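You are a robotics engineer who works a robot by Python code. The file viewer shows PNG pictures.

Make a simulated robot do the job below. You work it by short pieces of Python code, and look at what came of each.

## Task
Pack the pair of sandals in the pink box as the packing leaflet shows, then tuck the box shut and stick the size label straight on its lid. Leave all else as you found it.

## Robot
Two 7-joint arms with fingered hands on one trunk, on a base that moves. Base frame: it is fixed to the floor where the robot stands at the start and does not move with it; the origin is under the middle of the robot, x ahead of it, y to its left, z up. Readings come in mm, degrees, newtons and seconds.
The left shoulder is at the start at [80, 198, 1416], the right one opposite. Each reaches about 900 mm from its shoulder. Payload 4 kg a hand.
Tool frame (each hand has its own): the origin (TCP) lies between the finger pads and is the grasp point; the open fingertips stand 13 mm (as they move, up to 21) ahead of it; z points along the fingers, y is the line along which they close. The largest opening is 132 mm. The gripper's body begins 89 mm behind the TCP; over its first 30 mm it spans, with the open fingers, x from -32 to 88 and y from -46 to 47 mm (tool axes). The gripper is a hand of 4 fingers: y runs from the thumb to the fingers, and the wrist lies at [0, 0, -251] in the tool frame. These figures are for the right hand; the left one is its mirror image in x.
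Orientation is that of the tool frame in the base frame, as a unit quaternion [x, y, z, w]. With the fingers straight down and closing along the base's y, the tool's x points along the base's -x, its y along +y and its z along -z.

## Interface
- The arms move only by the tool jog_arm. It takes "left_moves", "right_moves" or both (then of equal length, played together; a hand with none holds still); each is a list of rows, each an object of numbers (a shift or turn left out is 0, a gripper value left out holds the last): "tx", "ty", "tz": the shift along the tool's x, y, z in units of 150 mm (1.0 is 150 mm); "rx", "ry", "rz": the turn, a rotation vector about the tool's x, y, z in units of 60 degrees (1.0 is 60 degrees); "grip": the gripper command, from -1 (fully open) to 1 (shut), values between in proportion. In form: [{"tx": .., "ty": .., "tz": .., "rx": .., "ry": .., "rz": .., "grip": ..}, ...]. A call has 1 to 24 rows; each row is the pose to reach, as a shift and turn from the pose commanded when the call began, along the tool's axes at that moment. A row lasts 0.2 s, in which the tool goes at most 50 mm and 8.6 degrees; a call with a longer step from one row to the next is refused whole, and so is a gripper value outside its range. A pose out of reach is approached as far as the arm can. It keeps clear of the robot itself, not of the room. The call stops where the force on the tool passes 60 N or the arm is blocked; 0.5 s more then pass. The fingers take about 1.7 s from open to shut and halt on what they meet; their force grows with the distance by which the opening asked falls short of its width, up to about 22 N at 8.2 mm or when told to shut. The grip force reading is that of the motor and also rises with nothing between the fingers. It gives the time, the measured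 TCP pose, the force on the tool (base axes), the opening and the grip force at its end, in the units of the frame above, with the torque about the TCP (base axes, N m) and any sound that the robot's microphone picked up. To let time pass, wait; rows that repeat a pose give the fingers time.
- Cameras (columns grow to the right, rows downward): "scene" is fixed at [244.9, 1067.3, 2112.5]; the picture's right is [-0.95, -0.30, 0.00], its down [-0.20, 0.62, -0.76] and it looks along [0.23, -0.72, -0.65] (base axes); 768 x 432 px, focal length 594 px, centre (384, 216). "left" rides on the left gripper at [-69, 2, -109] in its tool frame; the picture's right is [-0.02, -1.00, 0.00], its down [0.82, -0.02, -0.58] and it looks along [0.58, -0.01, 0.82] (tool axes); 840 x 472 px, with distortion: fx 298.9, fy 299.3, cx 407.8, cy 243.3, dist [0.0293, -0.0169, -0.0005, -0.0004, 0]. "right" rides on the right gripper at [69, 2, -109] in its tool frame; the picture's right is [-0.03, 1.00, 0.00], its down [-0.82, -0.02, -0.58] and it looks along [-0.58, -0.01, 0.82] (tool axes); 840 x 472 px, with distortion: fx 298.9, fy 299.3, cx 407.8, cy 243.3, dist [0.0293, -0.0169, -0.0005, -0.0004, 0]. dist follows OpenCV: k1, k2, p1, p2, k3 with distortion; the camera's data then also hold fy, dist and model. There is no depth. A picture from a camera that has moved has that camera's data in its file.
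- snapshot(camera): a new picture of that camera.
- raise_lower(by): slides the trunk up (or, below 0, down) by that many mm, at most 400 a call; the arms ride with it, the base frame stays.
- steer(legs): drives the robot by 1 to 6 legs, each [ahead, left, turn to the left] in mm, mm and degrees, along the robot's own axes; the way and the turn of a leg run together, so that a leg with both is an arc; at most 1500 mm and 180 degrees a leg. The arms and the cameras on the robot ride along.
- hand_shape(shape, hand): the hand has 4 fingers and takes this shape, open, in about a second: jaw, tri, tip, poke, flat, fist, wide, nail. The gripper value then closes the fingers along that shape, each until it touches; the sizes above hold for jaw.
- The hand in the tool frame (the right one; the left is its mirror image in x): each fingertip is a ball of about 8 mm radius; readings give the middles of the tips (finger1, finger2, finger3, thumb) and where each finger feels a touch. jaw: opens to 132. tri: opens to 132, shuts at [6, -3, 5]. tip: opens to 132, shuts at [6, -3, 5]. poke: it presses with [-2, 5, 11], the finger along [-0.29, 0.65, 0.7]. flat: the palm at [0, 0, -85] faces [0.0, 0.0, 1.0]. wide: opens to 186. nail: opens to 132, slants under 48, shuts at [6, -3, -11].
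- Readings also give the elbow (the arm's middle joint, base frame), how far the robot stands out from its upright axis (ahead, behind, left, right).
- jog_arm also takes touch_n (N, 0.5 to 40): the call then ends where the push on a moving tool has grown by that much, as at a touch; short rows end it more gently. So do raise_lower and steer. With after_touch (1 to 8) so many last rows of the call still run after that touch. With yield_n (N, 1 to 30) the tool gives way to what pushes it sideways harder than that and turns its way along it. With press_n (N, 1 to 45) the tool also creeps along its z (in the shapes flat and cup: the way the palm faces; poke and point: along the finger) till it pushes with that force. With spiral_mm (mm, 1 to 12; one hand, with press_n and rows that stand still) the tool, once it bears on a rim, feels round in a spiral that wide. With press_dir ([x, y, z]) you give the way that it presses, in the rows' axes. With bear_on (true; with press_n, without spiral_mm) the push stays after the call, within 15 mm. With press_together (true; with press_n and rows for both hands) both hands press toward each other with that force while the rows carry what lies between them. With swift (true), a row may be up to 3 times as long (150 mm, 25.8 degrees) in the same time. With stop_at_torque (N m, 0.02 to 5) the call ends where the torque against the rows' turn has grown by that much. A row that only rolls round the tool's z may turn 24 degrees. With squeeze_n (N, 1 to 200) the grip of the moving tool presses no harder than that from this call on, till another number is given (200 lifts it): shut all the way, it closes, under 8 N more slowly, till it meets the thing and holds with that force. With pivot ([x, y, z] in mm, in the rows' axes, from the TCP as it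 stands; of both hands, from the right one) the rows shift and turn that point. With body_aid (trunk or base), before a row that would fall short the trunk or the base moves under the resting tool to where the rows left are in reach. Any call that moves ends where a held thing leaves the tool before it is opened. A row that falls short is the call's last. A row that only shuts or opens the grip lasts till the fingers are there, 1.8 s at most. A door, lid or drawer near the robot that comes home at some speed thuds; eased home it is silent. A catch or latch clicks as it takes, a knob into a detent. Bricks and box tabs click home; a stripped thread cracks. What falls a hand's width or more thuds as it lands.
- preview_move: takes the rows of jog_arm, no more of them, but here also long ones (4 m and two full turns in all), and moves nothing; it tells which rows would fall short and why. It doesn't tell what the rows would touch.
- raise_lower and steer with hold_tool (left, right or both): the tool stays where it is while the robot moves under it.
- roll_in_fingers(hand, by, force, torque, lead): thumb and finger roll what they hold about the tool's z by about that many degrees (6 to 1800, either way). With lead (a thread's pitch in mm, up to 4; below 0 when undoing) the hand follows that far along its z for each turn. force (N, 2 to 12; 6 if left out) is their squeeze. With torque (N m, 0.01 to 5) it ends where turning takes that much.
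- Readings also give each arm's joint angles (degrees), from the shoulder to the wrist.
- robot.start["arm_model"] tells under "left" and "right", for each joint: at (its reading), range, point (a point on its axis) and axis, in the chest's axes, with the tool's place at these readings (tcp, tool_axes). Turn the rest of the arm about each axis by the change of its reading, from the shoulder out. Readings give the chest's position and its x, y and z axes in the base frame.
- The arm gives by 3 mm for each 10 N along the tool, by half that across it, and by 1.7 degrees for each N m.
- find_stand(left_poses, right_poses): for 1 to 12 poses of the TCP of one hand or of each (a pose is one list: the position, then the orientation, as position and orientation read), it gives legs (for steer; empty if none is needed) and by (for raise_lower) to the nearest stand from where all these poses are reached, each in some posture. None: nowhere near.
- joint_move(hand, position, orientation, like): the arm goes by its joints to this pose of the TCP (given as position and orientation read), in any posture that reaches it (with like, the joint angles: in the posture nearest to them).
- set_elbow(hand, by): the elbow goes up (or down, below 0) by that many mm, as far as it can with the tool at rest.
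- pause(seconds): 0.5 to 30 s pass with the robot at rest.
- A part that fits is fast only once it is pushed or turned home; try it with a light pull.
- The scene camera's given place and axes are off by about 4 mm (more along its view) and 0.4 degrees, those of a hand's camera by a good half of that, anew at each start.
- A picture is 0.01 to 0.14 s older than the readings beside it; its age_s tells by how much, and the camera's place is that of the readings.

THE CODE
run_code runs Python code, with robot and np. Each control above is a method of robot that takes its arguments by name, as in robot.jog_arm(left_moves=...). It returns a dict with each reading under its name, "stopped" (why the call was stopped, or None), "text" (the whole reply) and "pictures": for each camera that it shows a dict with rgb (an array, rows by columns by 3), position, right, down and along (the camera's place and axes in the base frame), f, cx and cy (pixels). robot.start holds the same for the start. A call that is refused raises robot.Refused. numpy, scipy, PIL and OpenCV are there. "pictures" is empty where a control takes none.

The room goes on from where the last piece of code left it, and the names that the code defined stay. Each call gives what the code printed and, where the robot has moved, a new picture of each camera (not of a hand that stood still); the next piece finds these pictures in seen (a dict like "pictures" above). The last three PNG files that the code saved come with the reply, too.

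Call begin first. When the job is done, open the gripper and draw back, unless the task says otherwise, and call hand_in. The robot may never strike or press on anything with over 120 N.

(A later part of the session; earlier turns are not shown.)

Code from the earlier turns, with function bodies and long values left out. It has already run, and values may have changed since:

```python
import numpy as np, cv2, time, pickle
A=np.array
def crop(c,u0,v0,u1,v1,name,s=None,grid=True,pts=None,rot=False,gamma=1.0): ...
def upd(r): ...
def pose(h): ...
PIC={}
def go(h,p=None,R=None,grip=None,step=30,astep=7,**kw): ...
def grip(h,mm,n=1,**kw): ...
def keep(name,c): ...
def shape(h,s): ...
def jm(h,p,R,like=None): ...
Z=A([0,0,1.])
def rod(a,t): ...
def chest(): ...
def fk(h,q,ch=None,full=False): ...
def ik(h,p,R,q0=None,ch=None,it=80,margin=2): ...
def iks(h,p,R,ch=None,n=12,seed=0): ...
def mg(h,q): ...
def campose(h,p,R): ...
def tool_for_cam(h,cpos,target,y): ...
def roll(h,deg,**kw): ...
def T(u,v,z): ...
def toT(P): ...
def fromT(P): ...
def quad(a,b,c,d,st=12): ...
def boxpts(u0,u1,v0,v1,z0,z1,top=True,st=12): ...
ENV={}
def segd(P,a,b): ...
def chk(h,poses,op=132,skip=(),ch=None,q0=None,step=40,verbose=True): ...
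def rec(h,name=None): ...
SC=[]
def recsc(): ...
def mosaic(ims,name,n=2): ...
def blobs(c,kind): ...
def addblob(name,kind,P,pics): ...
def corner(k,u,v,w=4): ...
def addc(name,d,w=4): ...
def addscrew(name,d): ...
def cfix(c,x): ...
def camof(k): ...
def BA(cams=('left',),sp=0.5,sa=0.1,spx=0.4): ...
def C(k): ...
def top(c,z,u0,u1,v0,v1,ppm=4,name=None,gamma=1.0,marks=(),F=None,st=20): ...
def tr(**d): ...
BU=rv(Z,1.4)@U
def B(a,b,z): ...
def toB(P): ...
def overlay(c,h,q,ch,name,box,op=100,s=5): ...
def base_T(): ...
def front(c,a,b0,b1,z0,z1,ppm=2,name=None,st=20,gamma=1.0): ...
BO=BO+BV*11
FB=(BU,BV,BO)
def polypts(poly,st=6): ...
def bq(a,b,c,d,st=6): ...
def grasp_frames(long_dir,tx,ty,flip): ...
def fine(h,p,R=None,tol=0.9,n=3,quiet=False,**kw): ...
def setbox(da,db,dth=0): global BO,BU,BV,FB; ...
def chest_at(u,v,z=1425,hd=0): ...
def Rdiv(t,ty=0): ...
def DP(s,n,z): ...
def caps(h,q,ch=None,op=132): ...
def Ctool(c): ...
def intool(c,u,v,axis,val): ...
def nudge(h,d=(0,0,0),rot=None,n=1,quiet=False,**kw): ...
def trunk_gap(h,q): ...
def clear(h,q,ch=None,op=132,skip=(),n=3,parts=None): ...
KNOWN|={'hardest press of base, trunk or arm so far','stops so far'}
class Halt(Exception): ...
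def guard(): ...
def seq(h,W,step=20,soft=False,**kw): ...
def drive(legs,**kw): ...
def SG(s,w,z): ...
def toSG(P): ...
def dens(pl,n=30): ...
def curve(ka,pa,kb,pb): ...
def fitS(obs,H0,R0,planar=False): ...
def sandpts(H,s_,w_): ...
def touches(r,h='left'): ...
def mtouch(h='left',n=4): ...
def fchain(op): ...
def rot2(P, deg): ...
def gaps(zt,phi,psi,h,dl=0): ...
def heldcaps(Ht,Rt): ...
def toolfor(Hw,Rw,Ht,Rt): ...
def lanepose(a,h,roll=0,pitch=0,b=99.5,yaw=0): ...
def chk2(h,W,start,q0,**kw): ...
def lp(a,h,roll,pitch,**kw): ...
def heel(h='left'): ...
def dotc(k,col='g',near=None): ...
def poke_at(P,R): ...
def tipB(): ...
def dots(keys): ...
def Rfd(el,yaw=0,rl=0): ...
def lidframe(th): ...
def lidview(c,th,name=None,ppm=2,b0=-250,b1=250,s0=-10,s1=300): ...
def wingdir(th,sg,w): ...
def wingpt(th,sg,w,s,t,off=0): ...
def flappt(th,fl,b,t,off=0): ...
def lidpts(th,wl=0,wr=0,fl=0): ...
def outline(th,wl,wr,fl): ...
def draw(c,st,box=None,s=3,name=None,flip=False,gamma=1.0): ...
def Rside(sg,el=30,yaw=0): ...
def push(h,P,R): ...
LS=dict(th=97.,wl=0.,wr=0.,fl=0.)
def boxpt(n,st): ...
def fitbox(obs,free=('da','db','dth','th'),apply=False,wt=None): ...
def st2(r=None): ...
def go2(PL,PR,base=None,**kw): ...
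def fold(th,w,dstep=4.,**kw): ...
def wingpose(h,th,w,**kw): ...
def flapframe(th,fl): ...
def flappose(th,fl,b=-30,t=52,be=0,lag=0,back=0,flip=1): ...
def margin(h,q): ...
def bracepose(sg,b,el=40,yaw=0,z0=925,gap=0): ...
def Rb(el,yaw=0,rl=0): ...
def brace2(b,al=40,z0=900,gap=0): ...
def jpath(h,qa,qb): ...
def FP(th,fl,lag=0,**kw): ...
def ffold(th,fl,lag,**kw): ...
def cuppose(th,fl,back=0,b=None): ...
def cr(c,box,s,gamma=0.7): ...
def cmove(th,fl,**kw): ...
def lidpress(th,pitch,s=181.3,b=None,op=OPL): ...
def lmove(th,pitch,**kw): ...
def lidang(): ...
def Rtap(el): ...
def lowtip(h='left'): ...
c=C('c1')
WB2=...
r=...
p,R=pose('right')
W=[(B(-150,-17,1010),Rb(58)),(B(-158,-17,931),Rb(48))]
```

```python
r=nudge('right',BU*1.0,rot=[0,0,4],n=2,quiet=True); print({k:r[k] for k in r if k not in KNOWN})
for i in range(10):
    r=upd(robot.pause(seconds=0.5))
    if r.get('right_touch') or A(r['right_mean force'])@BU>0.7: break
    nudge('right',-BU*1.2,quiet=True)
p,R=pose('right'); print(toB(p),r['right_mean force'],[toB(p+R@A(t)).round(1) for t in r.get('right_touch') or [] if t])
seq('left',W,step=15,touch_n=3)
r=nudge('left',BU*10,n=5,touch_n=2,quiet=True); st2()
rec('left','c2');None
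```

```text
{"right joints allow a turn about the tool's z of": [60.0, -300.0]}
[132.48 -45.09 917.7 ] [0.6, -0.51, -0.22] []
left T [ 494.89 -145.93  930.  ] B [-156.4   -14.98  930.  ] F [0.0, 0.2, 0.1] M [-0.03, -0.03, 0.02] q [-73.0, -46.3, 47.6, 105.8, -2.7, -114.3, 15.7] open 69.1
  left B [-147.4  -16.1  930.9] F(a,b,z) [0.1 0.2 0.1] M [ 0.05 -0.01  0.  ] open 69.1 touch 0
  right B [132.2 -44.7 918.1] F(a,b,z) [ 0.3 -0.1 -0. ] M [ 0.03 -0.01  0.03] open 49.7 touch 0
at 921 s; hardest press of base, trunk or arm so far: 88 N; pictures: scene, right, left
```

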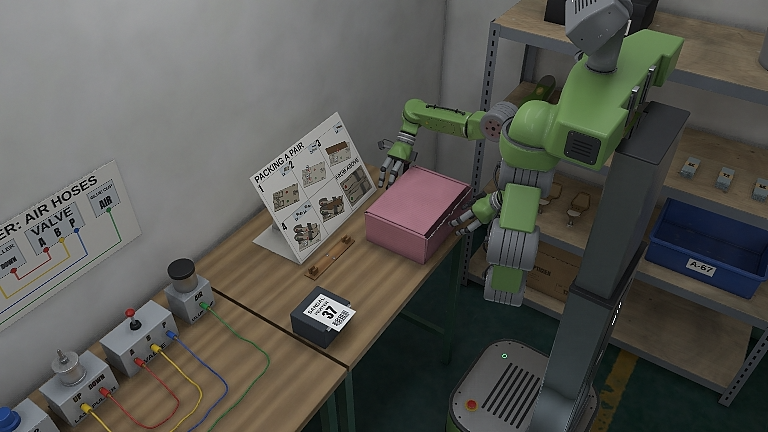

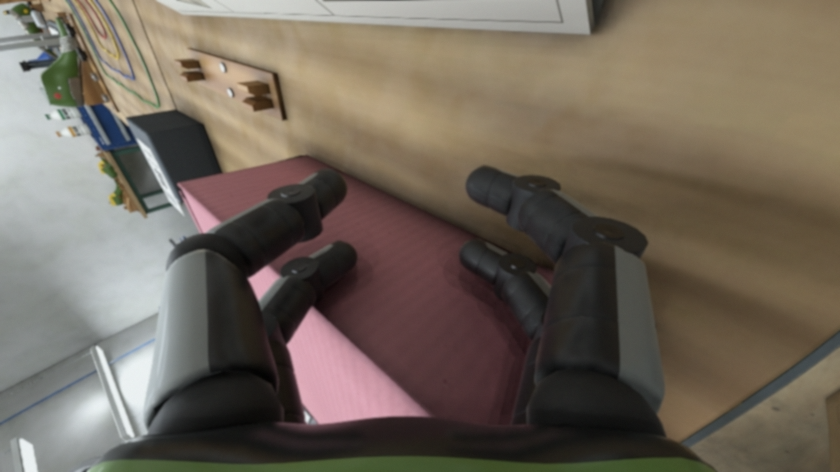

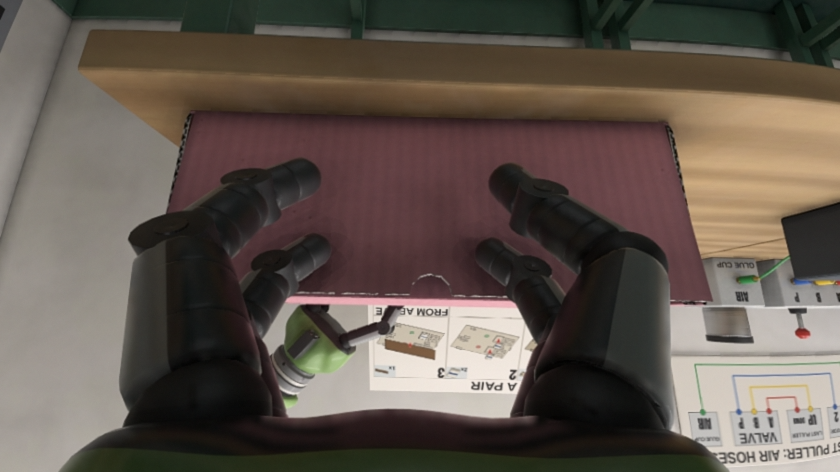

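```python
nudge('right',-BU*4,n=2,quiet=True)
for i in range(14):
    nudge('left',BU*2.5,quiet=True); r=upd(robot.pause(seconds=0.5))
    pl_,Rl_=pose('left'); pr_,Rr_=pose('right')
    tl=[toB(pl_+Rl_@A(t)).round().tolist() for t in r.get('left_touch') or [] if t]; tr_=[toB(pr_+Rr_@A(t)).round().tolist() for t in r.get('right_touch') or [] if t]
    Fl=-A(r['left_mean force'])@BU
    print(round(toB(pl_)[0],1),round(toB(pr_)[0],1),'F',round(Fl,1),round(A(r['right_mean force'])@BU,1),tl,tr_)
    if Fl>9 or toB(pr_)[0]-toB(pl_)[0]<254: break
recsc(); crop(C(SC[-1]),345,150,485,275,'/tmp/c.png',s=8)
```

```text
-145.7 128.3 F 4.0 3.0 [[-119.0, -60.0, 935.0], [-120.0, 27.0, 936.0]] [[101.0, -21.0, 958.0]]
-143.2 126.9 F 5.5 2.8 [[-116.0, -59.0, 935.0], [-116.0, 29.0, 936.0]] [[99.0, -21.0, 959.0]]
-140.6 126.8 F 4.7 3.0 [[-113.0, -60.0, 935.0], [-114.0, 29.0, 936.0]] [[99.0, -21.0, 959.0]]
-139.0 126.8 F 4.5 2.8 [[-111.0, -59.0, 936.0], [-113.0, 29.0, 937.0]] [[99.0, -21.0, 959.0]]
-136.1 126.9 F 6.3 3.5 [[-109.0, -61.0, 934.0], [-109.0, 28.0, 935.0]] [[100.0, -20.0, 959.0]]
-133.9 127.0 F 6.7 4.0 [[-107.0, -58.0, 934.0], [-108.0, 29.0, 935.0]] [[101.0, -21.0, 960.0]]
-130.4 128.7 F 7.0 4.8 [[-104.0, -60.0, 936.0], [-103.0, 29.0, 935.0]] [[102.0, -21.0, 960.0]]
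-129.0 130.3 F 10.4 7.6 [[-102.0, -59.0, 936.0], [-103.0, 30.0, 936.0]] [[104.0, -20.0, 959.0]]
at 931 s; hardest press of base, trunk or arm so far: 88 N; pictures: scene, left, c.png
```

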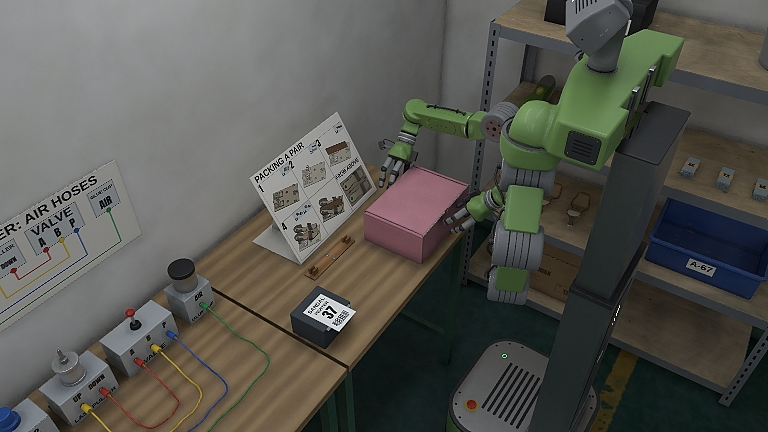

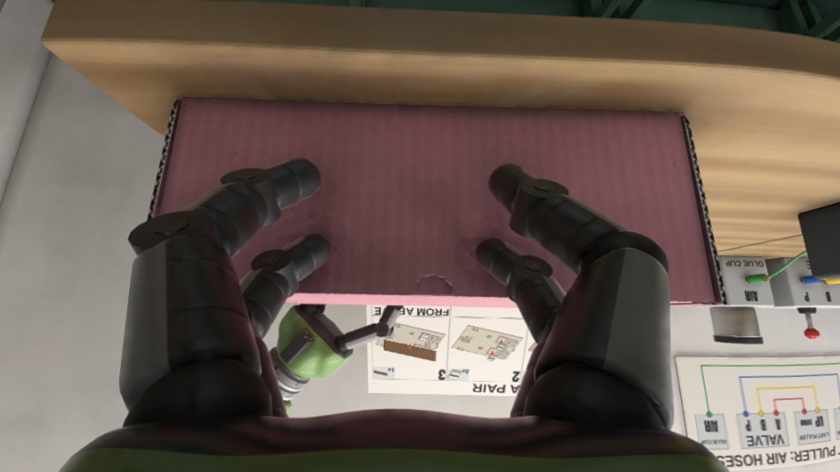

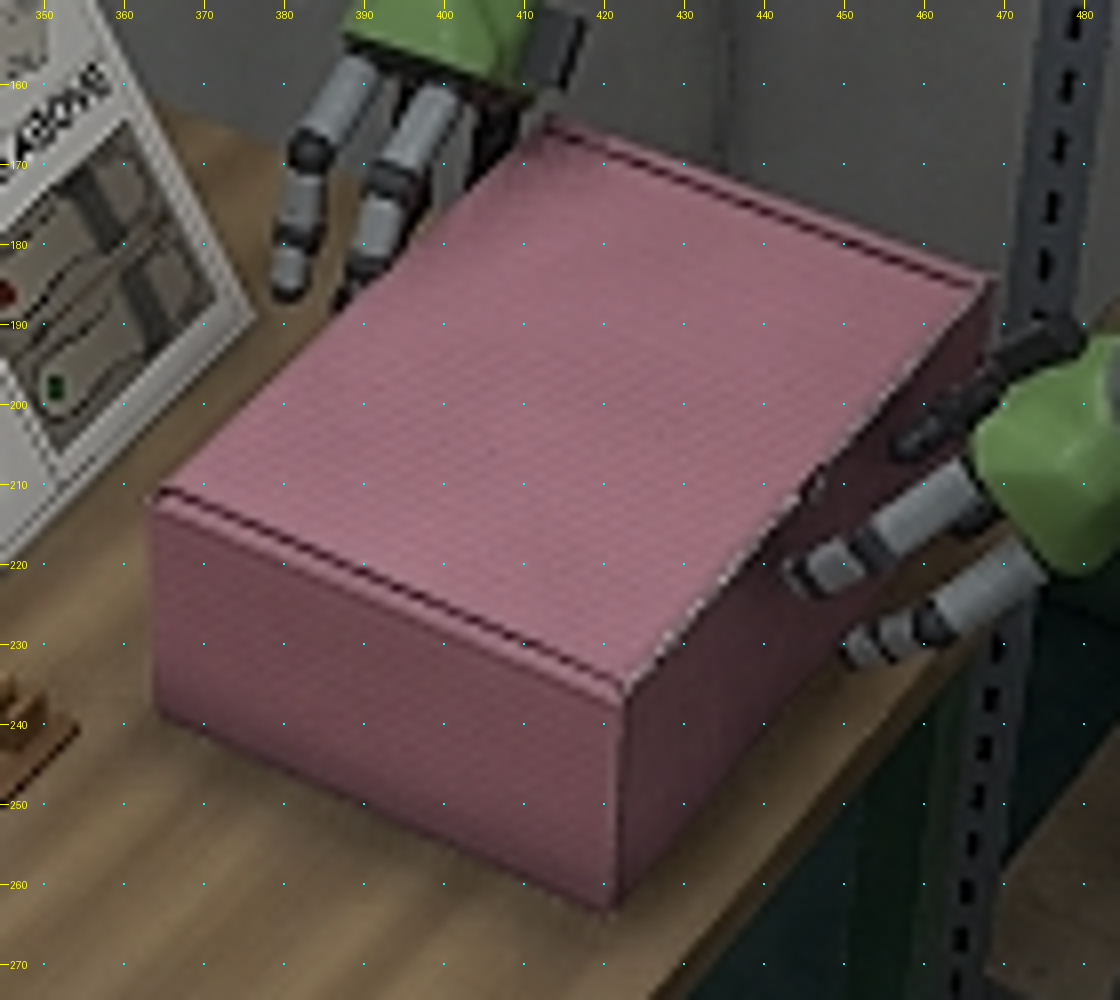

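```python
import inspect
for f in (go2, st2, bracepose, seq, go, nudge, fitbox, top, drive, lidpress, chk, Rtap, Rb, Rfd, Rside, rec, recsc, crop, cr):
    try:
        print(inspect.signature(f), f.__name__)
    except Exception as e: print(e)
st2()
```

```text
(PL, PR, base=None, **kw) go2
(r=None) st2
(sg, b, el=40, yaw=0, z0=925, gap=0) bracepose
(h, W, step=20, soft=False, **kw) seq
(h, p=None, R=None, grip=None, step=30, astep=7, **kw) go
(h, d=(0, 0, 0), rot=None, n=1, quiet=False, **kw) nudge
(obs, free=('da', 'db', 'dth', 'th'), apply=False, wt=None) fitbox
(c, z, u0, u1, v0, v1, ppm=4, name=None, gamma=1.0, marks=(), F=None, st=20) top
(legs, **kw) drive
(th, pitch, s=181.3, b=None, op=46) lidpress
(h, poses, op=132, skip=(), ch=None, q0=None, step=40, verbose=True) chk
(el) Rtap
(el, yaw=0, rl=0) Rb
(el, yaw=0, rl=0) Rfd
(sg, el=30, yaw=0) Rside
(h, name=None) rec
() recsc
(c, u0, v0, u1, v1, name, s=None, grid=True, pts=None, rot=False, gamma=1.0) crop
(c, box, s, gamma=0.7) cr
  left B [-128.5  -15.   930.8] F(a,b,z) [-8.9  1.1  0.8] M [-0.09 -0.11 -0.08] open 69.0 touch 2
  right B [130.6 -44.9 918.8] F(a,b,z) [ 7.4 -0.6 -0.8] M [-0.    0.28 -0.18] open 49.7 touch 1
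at 931 s; hardest press of base, trunk or arm so far: 88 N; pictures: scene
```

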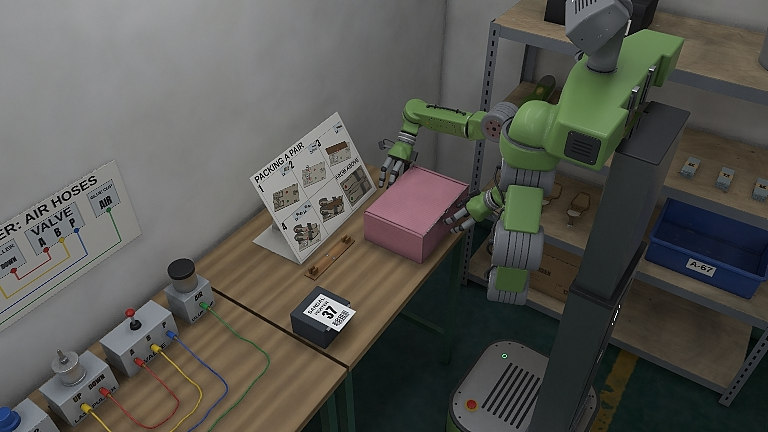

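```python
import types
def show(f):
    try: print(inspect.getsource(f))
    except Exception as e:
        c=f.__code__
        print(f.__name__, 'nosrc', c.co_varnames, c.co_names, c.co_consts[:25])
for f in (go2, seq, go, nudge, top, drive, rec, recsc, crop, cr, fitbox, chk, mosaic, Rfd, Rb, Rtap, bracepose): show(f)
```

```text
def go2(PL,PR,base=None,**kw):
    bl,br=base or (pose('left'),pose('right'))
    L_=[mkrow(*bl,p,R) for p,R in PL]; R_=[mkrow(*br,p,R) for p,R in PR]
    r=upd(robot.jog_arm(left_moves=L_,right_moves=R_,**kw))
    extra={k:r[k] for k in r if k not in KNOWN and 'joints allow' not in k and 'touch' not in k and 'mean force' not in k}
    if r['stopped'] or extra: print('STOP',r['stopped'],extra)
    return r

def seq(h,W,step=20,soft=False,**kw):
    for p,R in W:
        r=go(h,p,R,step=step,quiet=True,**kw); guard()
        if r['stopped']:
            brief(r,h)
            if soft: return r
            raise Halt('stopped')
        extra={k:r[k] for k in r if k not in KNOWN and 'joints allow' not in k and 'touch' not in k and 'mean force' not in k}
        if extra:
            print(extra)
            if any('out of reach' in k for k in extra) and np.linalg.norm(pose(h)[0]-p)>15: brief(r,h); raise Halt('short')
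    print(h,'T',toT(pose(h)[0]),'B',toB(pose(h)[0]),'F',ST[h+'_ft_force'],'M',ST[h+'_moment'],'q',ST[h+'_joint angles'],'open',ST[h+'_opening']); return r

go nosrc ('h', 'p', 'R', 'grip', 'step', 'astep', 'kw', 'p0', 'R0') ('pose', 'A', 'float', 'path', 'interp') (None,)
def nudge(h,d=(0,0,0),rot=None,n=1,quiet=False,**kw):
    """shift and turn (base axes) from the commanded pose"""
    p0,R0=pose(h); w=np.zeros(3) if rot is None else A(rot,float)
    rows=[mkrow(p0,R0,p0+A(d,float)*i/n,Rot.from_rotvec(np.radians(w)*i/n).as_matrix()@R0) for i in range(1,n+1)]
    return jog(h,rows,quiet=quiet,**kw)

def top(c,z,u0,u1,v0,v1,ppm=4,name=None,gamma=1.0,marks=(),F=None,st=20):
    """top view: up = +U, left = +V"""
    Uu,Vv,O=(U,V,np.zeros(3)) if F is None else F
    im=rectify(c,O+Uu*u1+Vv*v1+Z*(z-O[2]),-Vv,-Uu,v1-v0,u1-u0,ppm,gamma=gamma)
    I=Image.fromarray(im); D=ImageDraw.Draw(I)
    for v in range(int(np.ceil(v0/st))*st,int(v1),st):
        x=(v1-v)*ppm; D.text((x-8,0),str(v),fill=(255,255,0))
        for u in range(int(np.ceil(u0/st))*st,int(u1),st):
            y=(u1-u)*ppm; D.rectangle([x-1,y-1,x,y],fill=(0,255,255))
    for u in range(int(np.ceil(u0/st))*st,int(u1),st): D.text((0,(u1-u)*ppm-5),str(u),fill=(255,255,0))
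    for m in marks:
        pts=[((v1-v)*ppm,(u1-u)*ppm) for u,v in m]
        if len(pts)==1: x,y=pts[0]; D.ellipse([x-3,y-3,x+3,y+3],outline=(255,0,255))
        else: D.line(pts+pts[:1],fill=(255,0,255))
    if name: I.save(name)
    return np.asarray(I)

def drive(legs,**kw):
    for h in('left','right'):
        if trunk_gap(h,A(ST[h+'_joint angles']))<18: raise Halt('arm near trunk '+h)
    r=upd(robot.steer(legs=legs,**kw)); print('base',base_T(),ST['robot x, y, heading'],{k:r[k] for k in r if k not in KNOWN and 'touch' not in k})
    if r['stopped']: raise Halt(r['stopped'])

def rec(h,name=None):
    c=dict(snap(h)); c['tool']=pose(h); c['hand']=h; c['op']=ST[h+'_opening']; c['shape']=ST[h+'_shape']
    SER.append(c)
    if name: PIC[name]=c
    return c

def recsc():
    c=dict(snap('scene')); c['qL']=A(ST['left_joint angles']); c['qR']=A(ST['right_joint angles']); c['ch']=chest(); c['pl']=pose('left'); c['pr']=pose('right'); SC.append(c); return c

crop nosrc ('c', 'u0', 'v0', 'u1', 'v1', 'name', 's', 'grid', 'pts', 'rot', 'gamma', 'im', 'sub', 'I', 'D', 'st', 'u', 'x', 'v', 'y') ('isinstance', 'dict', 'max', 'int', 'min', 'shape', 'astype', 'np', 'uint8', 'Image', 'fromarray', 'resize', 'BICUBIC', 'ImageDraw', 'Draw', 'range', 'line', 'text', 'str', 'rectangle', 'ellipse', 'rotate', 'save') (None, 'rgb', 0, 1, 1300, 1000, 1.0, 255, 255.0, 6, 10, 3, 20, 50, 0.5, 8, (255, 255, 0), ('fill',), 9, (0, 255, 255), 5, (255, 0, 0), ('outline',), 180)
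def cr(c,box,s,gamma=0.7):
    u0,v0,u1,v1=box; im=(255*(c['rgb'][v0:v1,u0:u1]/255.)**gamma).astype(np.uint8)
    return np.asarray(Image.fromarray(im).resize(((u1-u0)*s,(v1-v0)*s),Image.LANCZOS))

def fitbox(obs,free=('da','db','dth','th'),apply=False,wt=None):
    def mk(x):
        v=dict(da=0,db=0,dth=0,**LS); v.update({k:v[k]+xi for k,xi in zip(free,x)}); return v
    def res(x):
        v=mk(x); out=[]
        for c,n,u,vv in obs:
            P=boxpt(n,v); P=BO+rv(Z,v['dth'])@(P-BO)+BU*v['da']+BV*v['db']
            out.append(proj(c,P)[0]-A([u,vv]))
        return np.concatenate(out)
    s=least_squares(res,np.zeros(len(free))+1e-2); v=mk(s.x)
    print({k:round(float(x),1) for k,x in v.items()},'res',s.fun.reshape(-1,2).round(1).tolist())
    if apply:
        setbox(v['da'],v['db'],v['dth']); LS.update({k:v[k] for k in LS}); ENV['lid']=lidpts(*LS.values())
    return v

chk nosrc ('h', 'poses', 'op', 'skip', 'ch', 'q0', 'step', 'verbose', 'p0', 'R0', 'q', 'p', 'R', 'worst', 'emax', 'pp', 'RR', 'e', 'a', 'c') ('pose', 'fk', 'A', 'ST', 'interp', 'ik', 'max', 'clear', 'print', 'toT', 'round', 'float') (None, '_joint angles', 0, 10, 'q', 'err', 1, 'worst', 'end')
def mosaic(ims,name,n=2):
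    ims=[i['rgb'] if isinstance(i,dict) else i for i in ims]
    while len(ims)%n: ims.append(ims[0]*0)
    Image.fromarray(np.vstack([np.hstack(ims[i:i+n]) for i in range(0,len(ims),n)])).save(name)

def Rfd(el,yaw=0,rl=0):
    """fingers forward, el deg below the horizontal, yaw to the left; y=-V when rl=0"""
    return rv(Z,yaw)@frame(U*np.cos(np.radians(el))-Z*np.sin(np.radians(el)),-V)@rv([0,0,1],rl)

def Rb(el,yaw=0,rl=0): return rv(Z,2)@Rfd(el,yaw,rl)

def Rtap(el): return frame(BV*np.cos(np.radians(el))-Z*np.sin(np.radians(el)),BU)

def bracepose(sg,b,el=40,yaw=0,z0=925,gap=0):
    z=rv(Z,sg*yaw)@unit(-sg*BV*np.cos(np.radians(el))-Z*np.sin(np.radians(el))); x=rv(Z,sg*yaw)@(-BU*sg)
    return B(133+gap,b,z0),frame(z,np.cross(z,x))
at 931 s; hardest press of base, trunk or arm so far: 88 N; pictures: none, as the robot has not moved
```

```python
c0=recsc()
pl,Rl=pose('left'); pr,Rr=pose('right')
ds=[1,2,3,4.5,6,8,11,15,18]
r=go2([(pl-BU*d,Rl) for d in ds],[(pr+BU*d,Rr) for d in ds]); st2()
c1=recsc()
upd(robot.pause(seconds=5)); c2=recsc()
mosaic([cr(c,(345,150,505,280),5) for c in (c0,c1,c2)],'a.png',2)
```

```text
left B [-143.7  -16.9  930.2] F(a,b,z) [-0.2 -0.1 -0.2] M [ 0.01 -0.01  0.  ] open 68.9 touch 0
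  right B [145.7 -44.8 917.1] F(a,b,z) [-0.2  0.   0.2] M [-0.02 -0.01  0.03] open 49.8 touch 0
at 939 s; hardest press of base, trunk or arm so far: 88 N; pictures: scene, right, left, a.png
```

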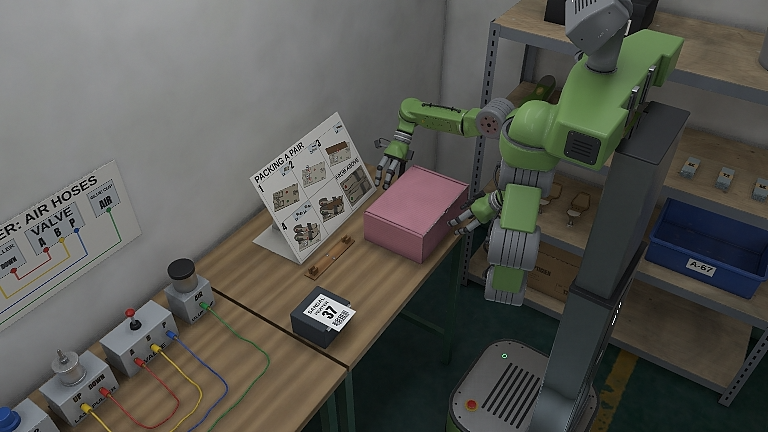

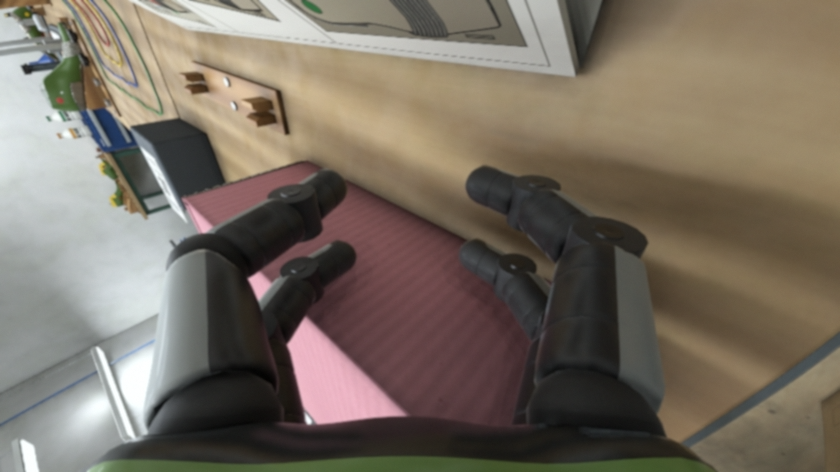

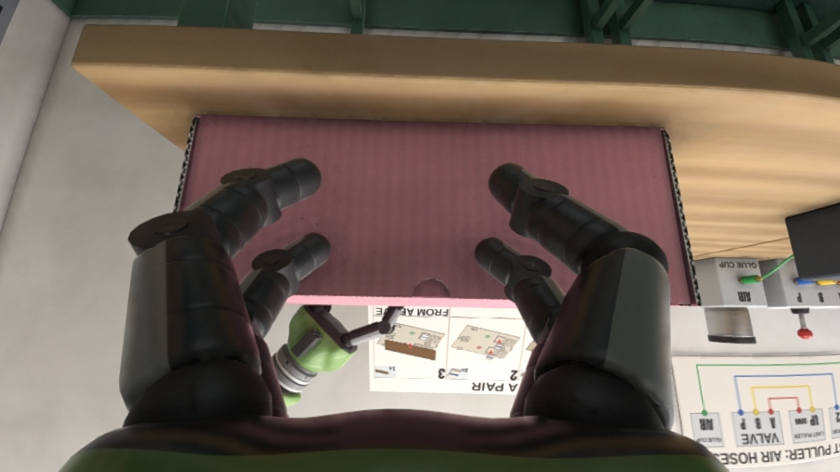

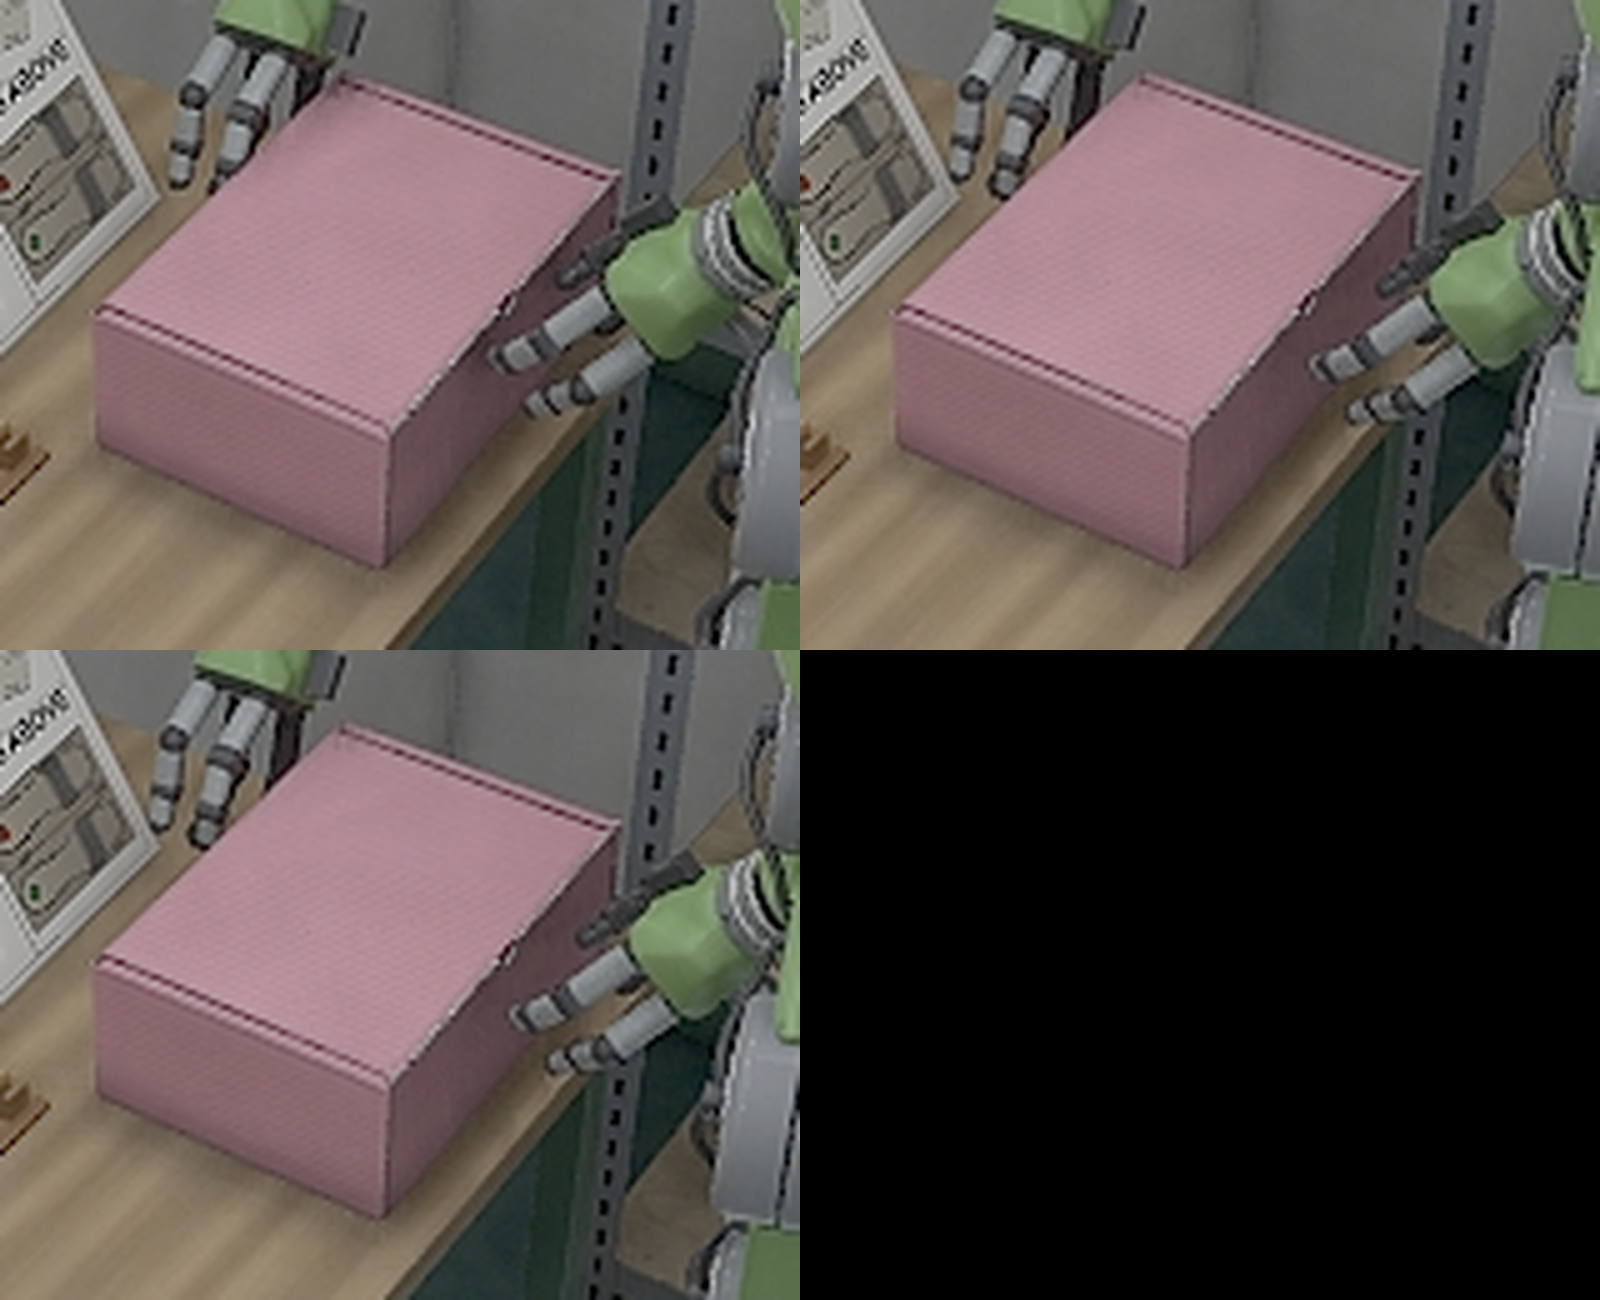

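```python
a0=rec('left'); b0=rec('right')
upd(robot.pause(seconds=20))
a1=rec('left'); b1=rec('right')
mosaic([cr(c,(150,95,730,340),2) for c in (a0,a1)],'a.png',1)
d=np.abs(a1['rgb'].astype(int)-a0['rgb'].astype(int)).sum(2); e=np.abs(b1['rgb'].astype(int)-b0['rgb'].astype(int)).sum(2)
mosaic([np.stack([np.clip(x*3,0,255).astype(np.uint8)]*3,2) for x in (d,e)],'b.png',1)
print(pose('left')[0]-a0['tool'][0])
```

```text
[0. 0. 0.]
at 959 s; hardest press of base, trunk or arm so far: 88 N; pictures: scene, a.png, b.png
```

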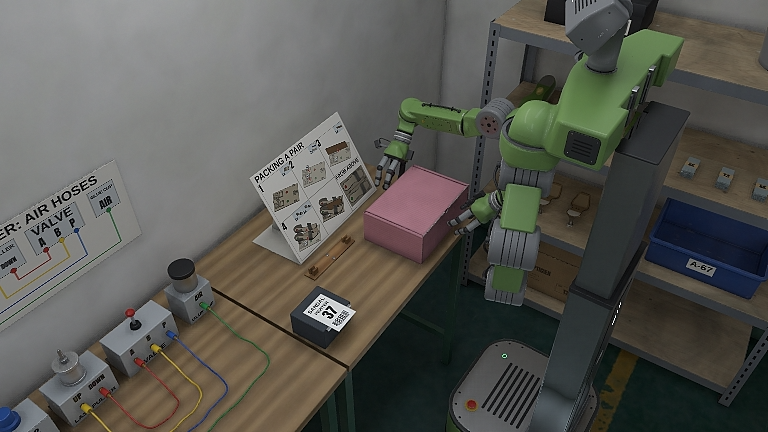

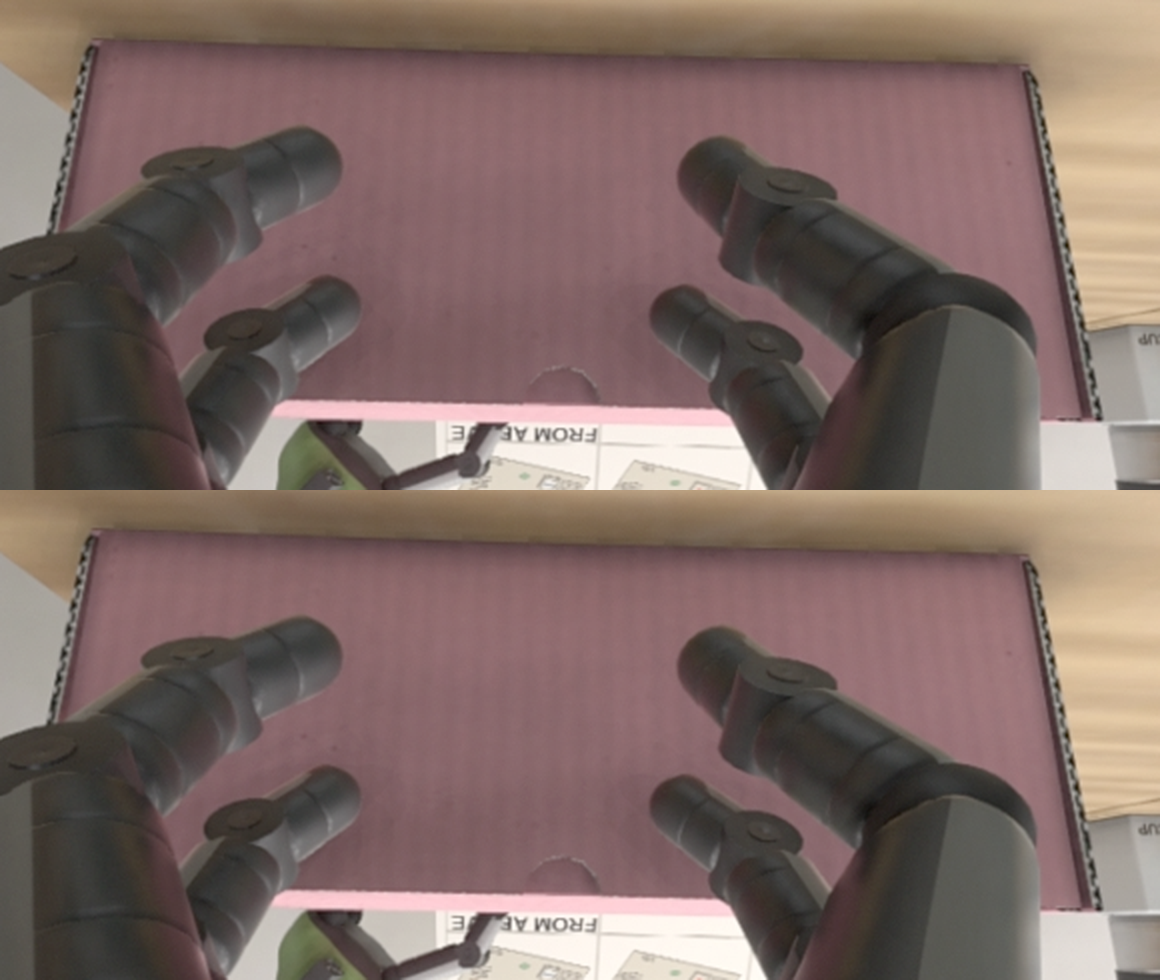

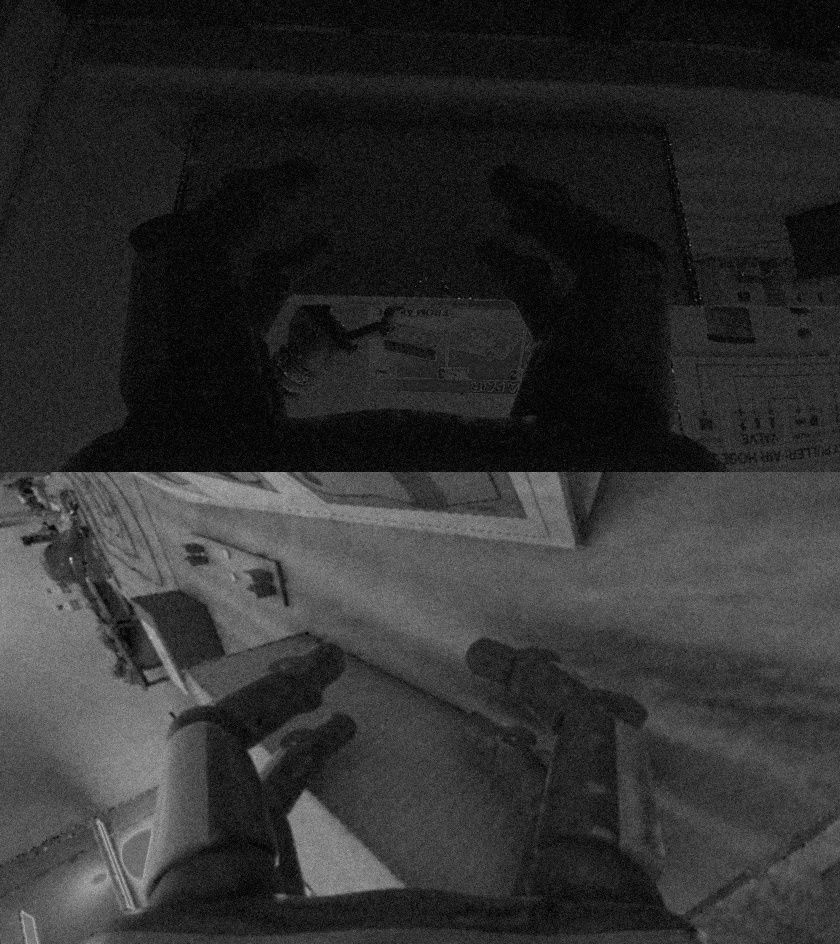

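```python
W=[bracepose(-1,-200,48,z0=950,gap=18),(B(70,-235,960),Rtap(45))]
print(chk('right',W,op=50,skip=('lid',)))
WL=[(B(-165,-16,960),Rb(48)),(B(-165,-16,1060),Rb(55))]
print(chk('left',WL,op=69,skip=('lid',)))
print(ENV.keys(), LS, chest()[0])
```

```text
[ 808.49 -320.23  950.  ] q [  15.   39.   39.    4.   79. -117.  111.] err 0.1 worst [(18, 'box', 'fin'), (41, 'table', 'tip'), (53, 'leaf', 'tip')] end [(34, 'box', 'tip'), (67, 'table', 'tip'), (119, 'leaf', 'tip')]
[ 728.75 -358.    960.  ] q [  22.   14.   53.   28.   99. -143.   41.] err 0.1 worst [(30, 'box', 'tip'), (67, 'table', 'tip'), (119, 'div', 'tip')] end [(65, 'box', 'tip'), (77, 'div', 'tip'), (92, 'table', 'tip')]
[  22.26   13.53   52.85   28.03   99.43 -142.94   41.28]
[ 486.33 -147.24  960.  ] q [ -75.  -48.   51.  108.    0. -121.   18.] err 0.0 worst [(38, 'box', 'tip'), (71, 'sandGbox', 'tip'), (92, 'table', 'tip')] end [(38, 'box', 'tip'), (71, 'sandGbox', 'tip'), (92, 'table', 'tip')]
[ 486.33 -147.24 1060.  ] q [ -69.  -50.   72.  108.   24. -148.   22.] err 0.1 worst [(53, 'box', 'tip'), (88, 'sandGbox', 'tip'), (125, 'table', 'tip')] end [(105, 'box', 'tip'), (140, 'sandGbox', 'tip'), (167, 'TRUNK', 'j3')]
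[ -69.02  -50.13   71.98  107.96   23.78 -147.67   22.  ]
dict_keys(['lid', 'leaf', 'box', 'disp', 'wall', 'gad', 'table', 'shelf', 'div', 'sandGbox']) {'th': 0, 'wl': 90, 'wr': 90, 'fl': 85} [ 134.4 -186.6 1348.3]
at 959 s; hardest press of base, trunk or arm so far: 88 N; pictures: none, as the robot has not moved
```

```python
seq('right',W,step=20,touch_n=6)
seq('left',WL,step=30)
c=rec('left','boxA')
```

```text
right T [ 728.41 -356.22  958.2 ] B [  69.73 -233.2   958.2 ] F [-0.2, 0.1, 0.2] M [0.02, -0.02, 0.01] q [22.4, 11.8, 57.5, 23.8, 97.5, -140.4, 38.5] open 49.8
left T [ 484.89 -147.46 1062.2 ] B [-166.45  -16.16 1062.2 ] F [-1.0, -0.2, -0.3] M [0.03, -0.01, 0.0] q [-69.0, -51.6, 74.7, 106.5, 24.1, -147.9, 22.0] open 68.9
at 973 s; hardest press of base, trunk or arm so far: 88 N; pictures: scene, right, left
```

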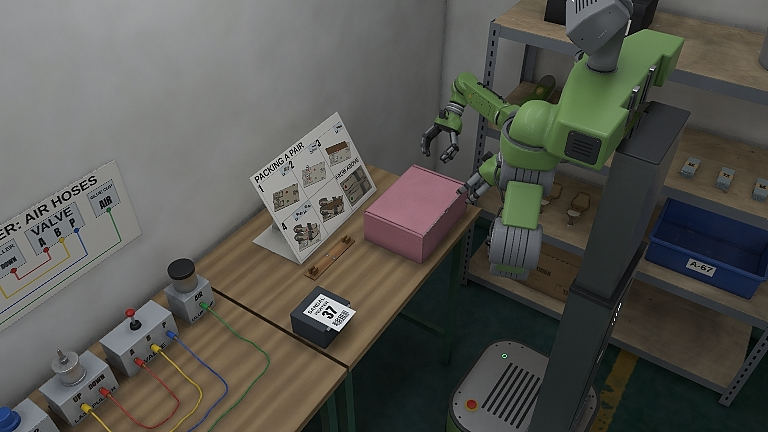

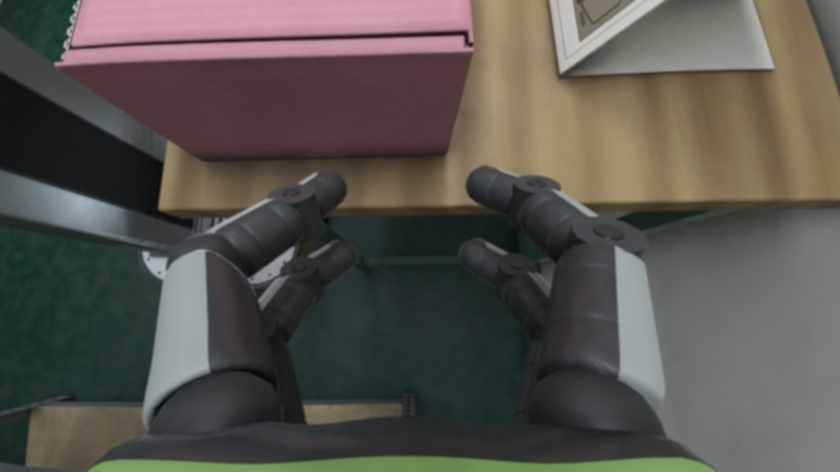

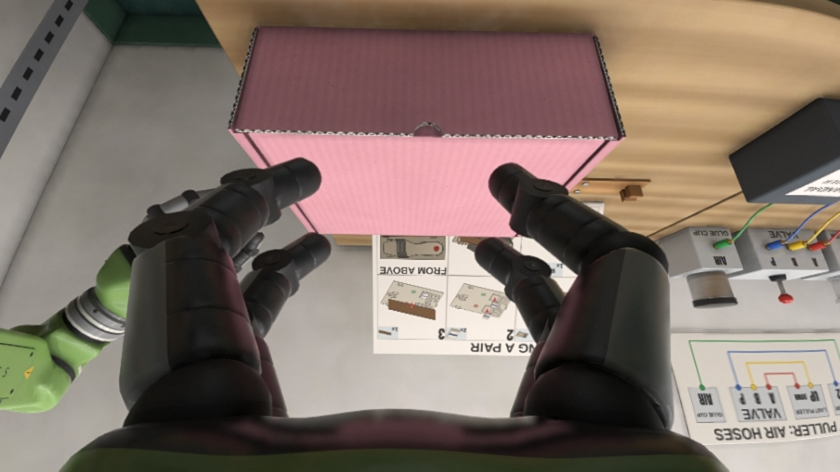

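```python
grip('left',132,quiet=True)
WL=[(B(-60,0,1130),Rb(58))]
chk('left',WL,op=132)
seq('left',WL,step=30)
c=rec('left','boxB')
print(FB, BO)
t1=top(PIC['boxB'],961,-130,130,-170,170,3.5,'a.png',F=FB)
t1=top(PIC['boxA'],961,-130,130,-170,170,3.5,'b.png',F=FB)
```

```text
[ 590.72 -127.63 1130.  ] q [ -44.  -37.   87.   91.   39. -153.    5.] err 0.0 worst [(108, 'box', 'tip'), (109, 'lid', 'tip'), (141, 'sandGbox', 'tip')] end [(127, 'TRUNK', 'j3'), (148, 'lid', 'tip'), (151, 'box', 'tip')]
left T [ 592.   -128.91 1129.3 ] B [ -58.76   -1.33 1129.3 ] F [-0.9, 0.3, 0.7] M [0.0, 0.0, -0.01] q [-43.9, -38.0, 88.2, 89.6, 38.6, -152.0, 4.5] open 131.5
(array([ 0.96, -0.26,  0.  ]), array([ 0.26,  0.96, -0.  ]), array([ 584.34, -312.57,    0.  ])) [ 584.34 -312.57    0.  ]
at 976 s; hardest press of base, trunk or arm so far: 88 N; pictures: scene, left, a.png, b.png
```

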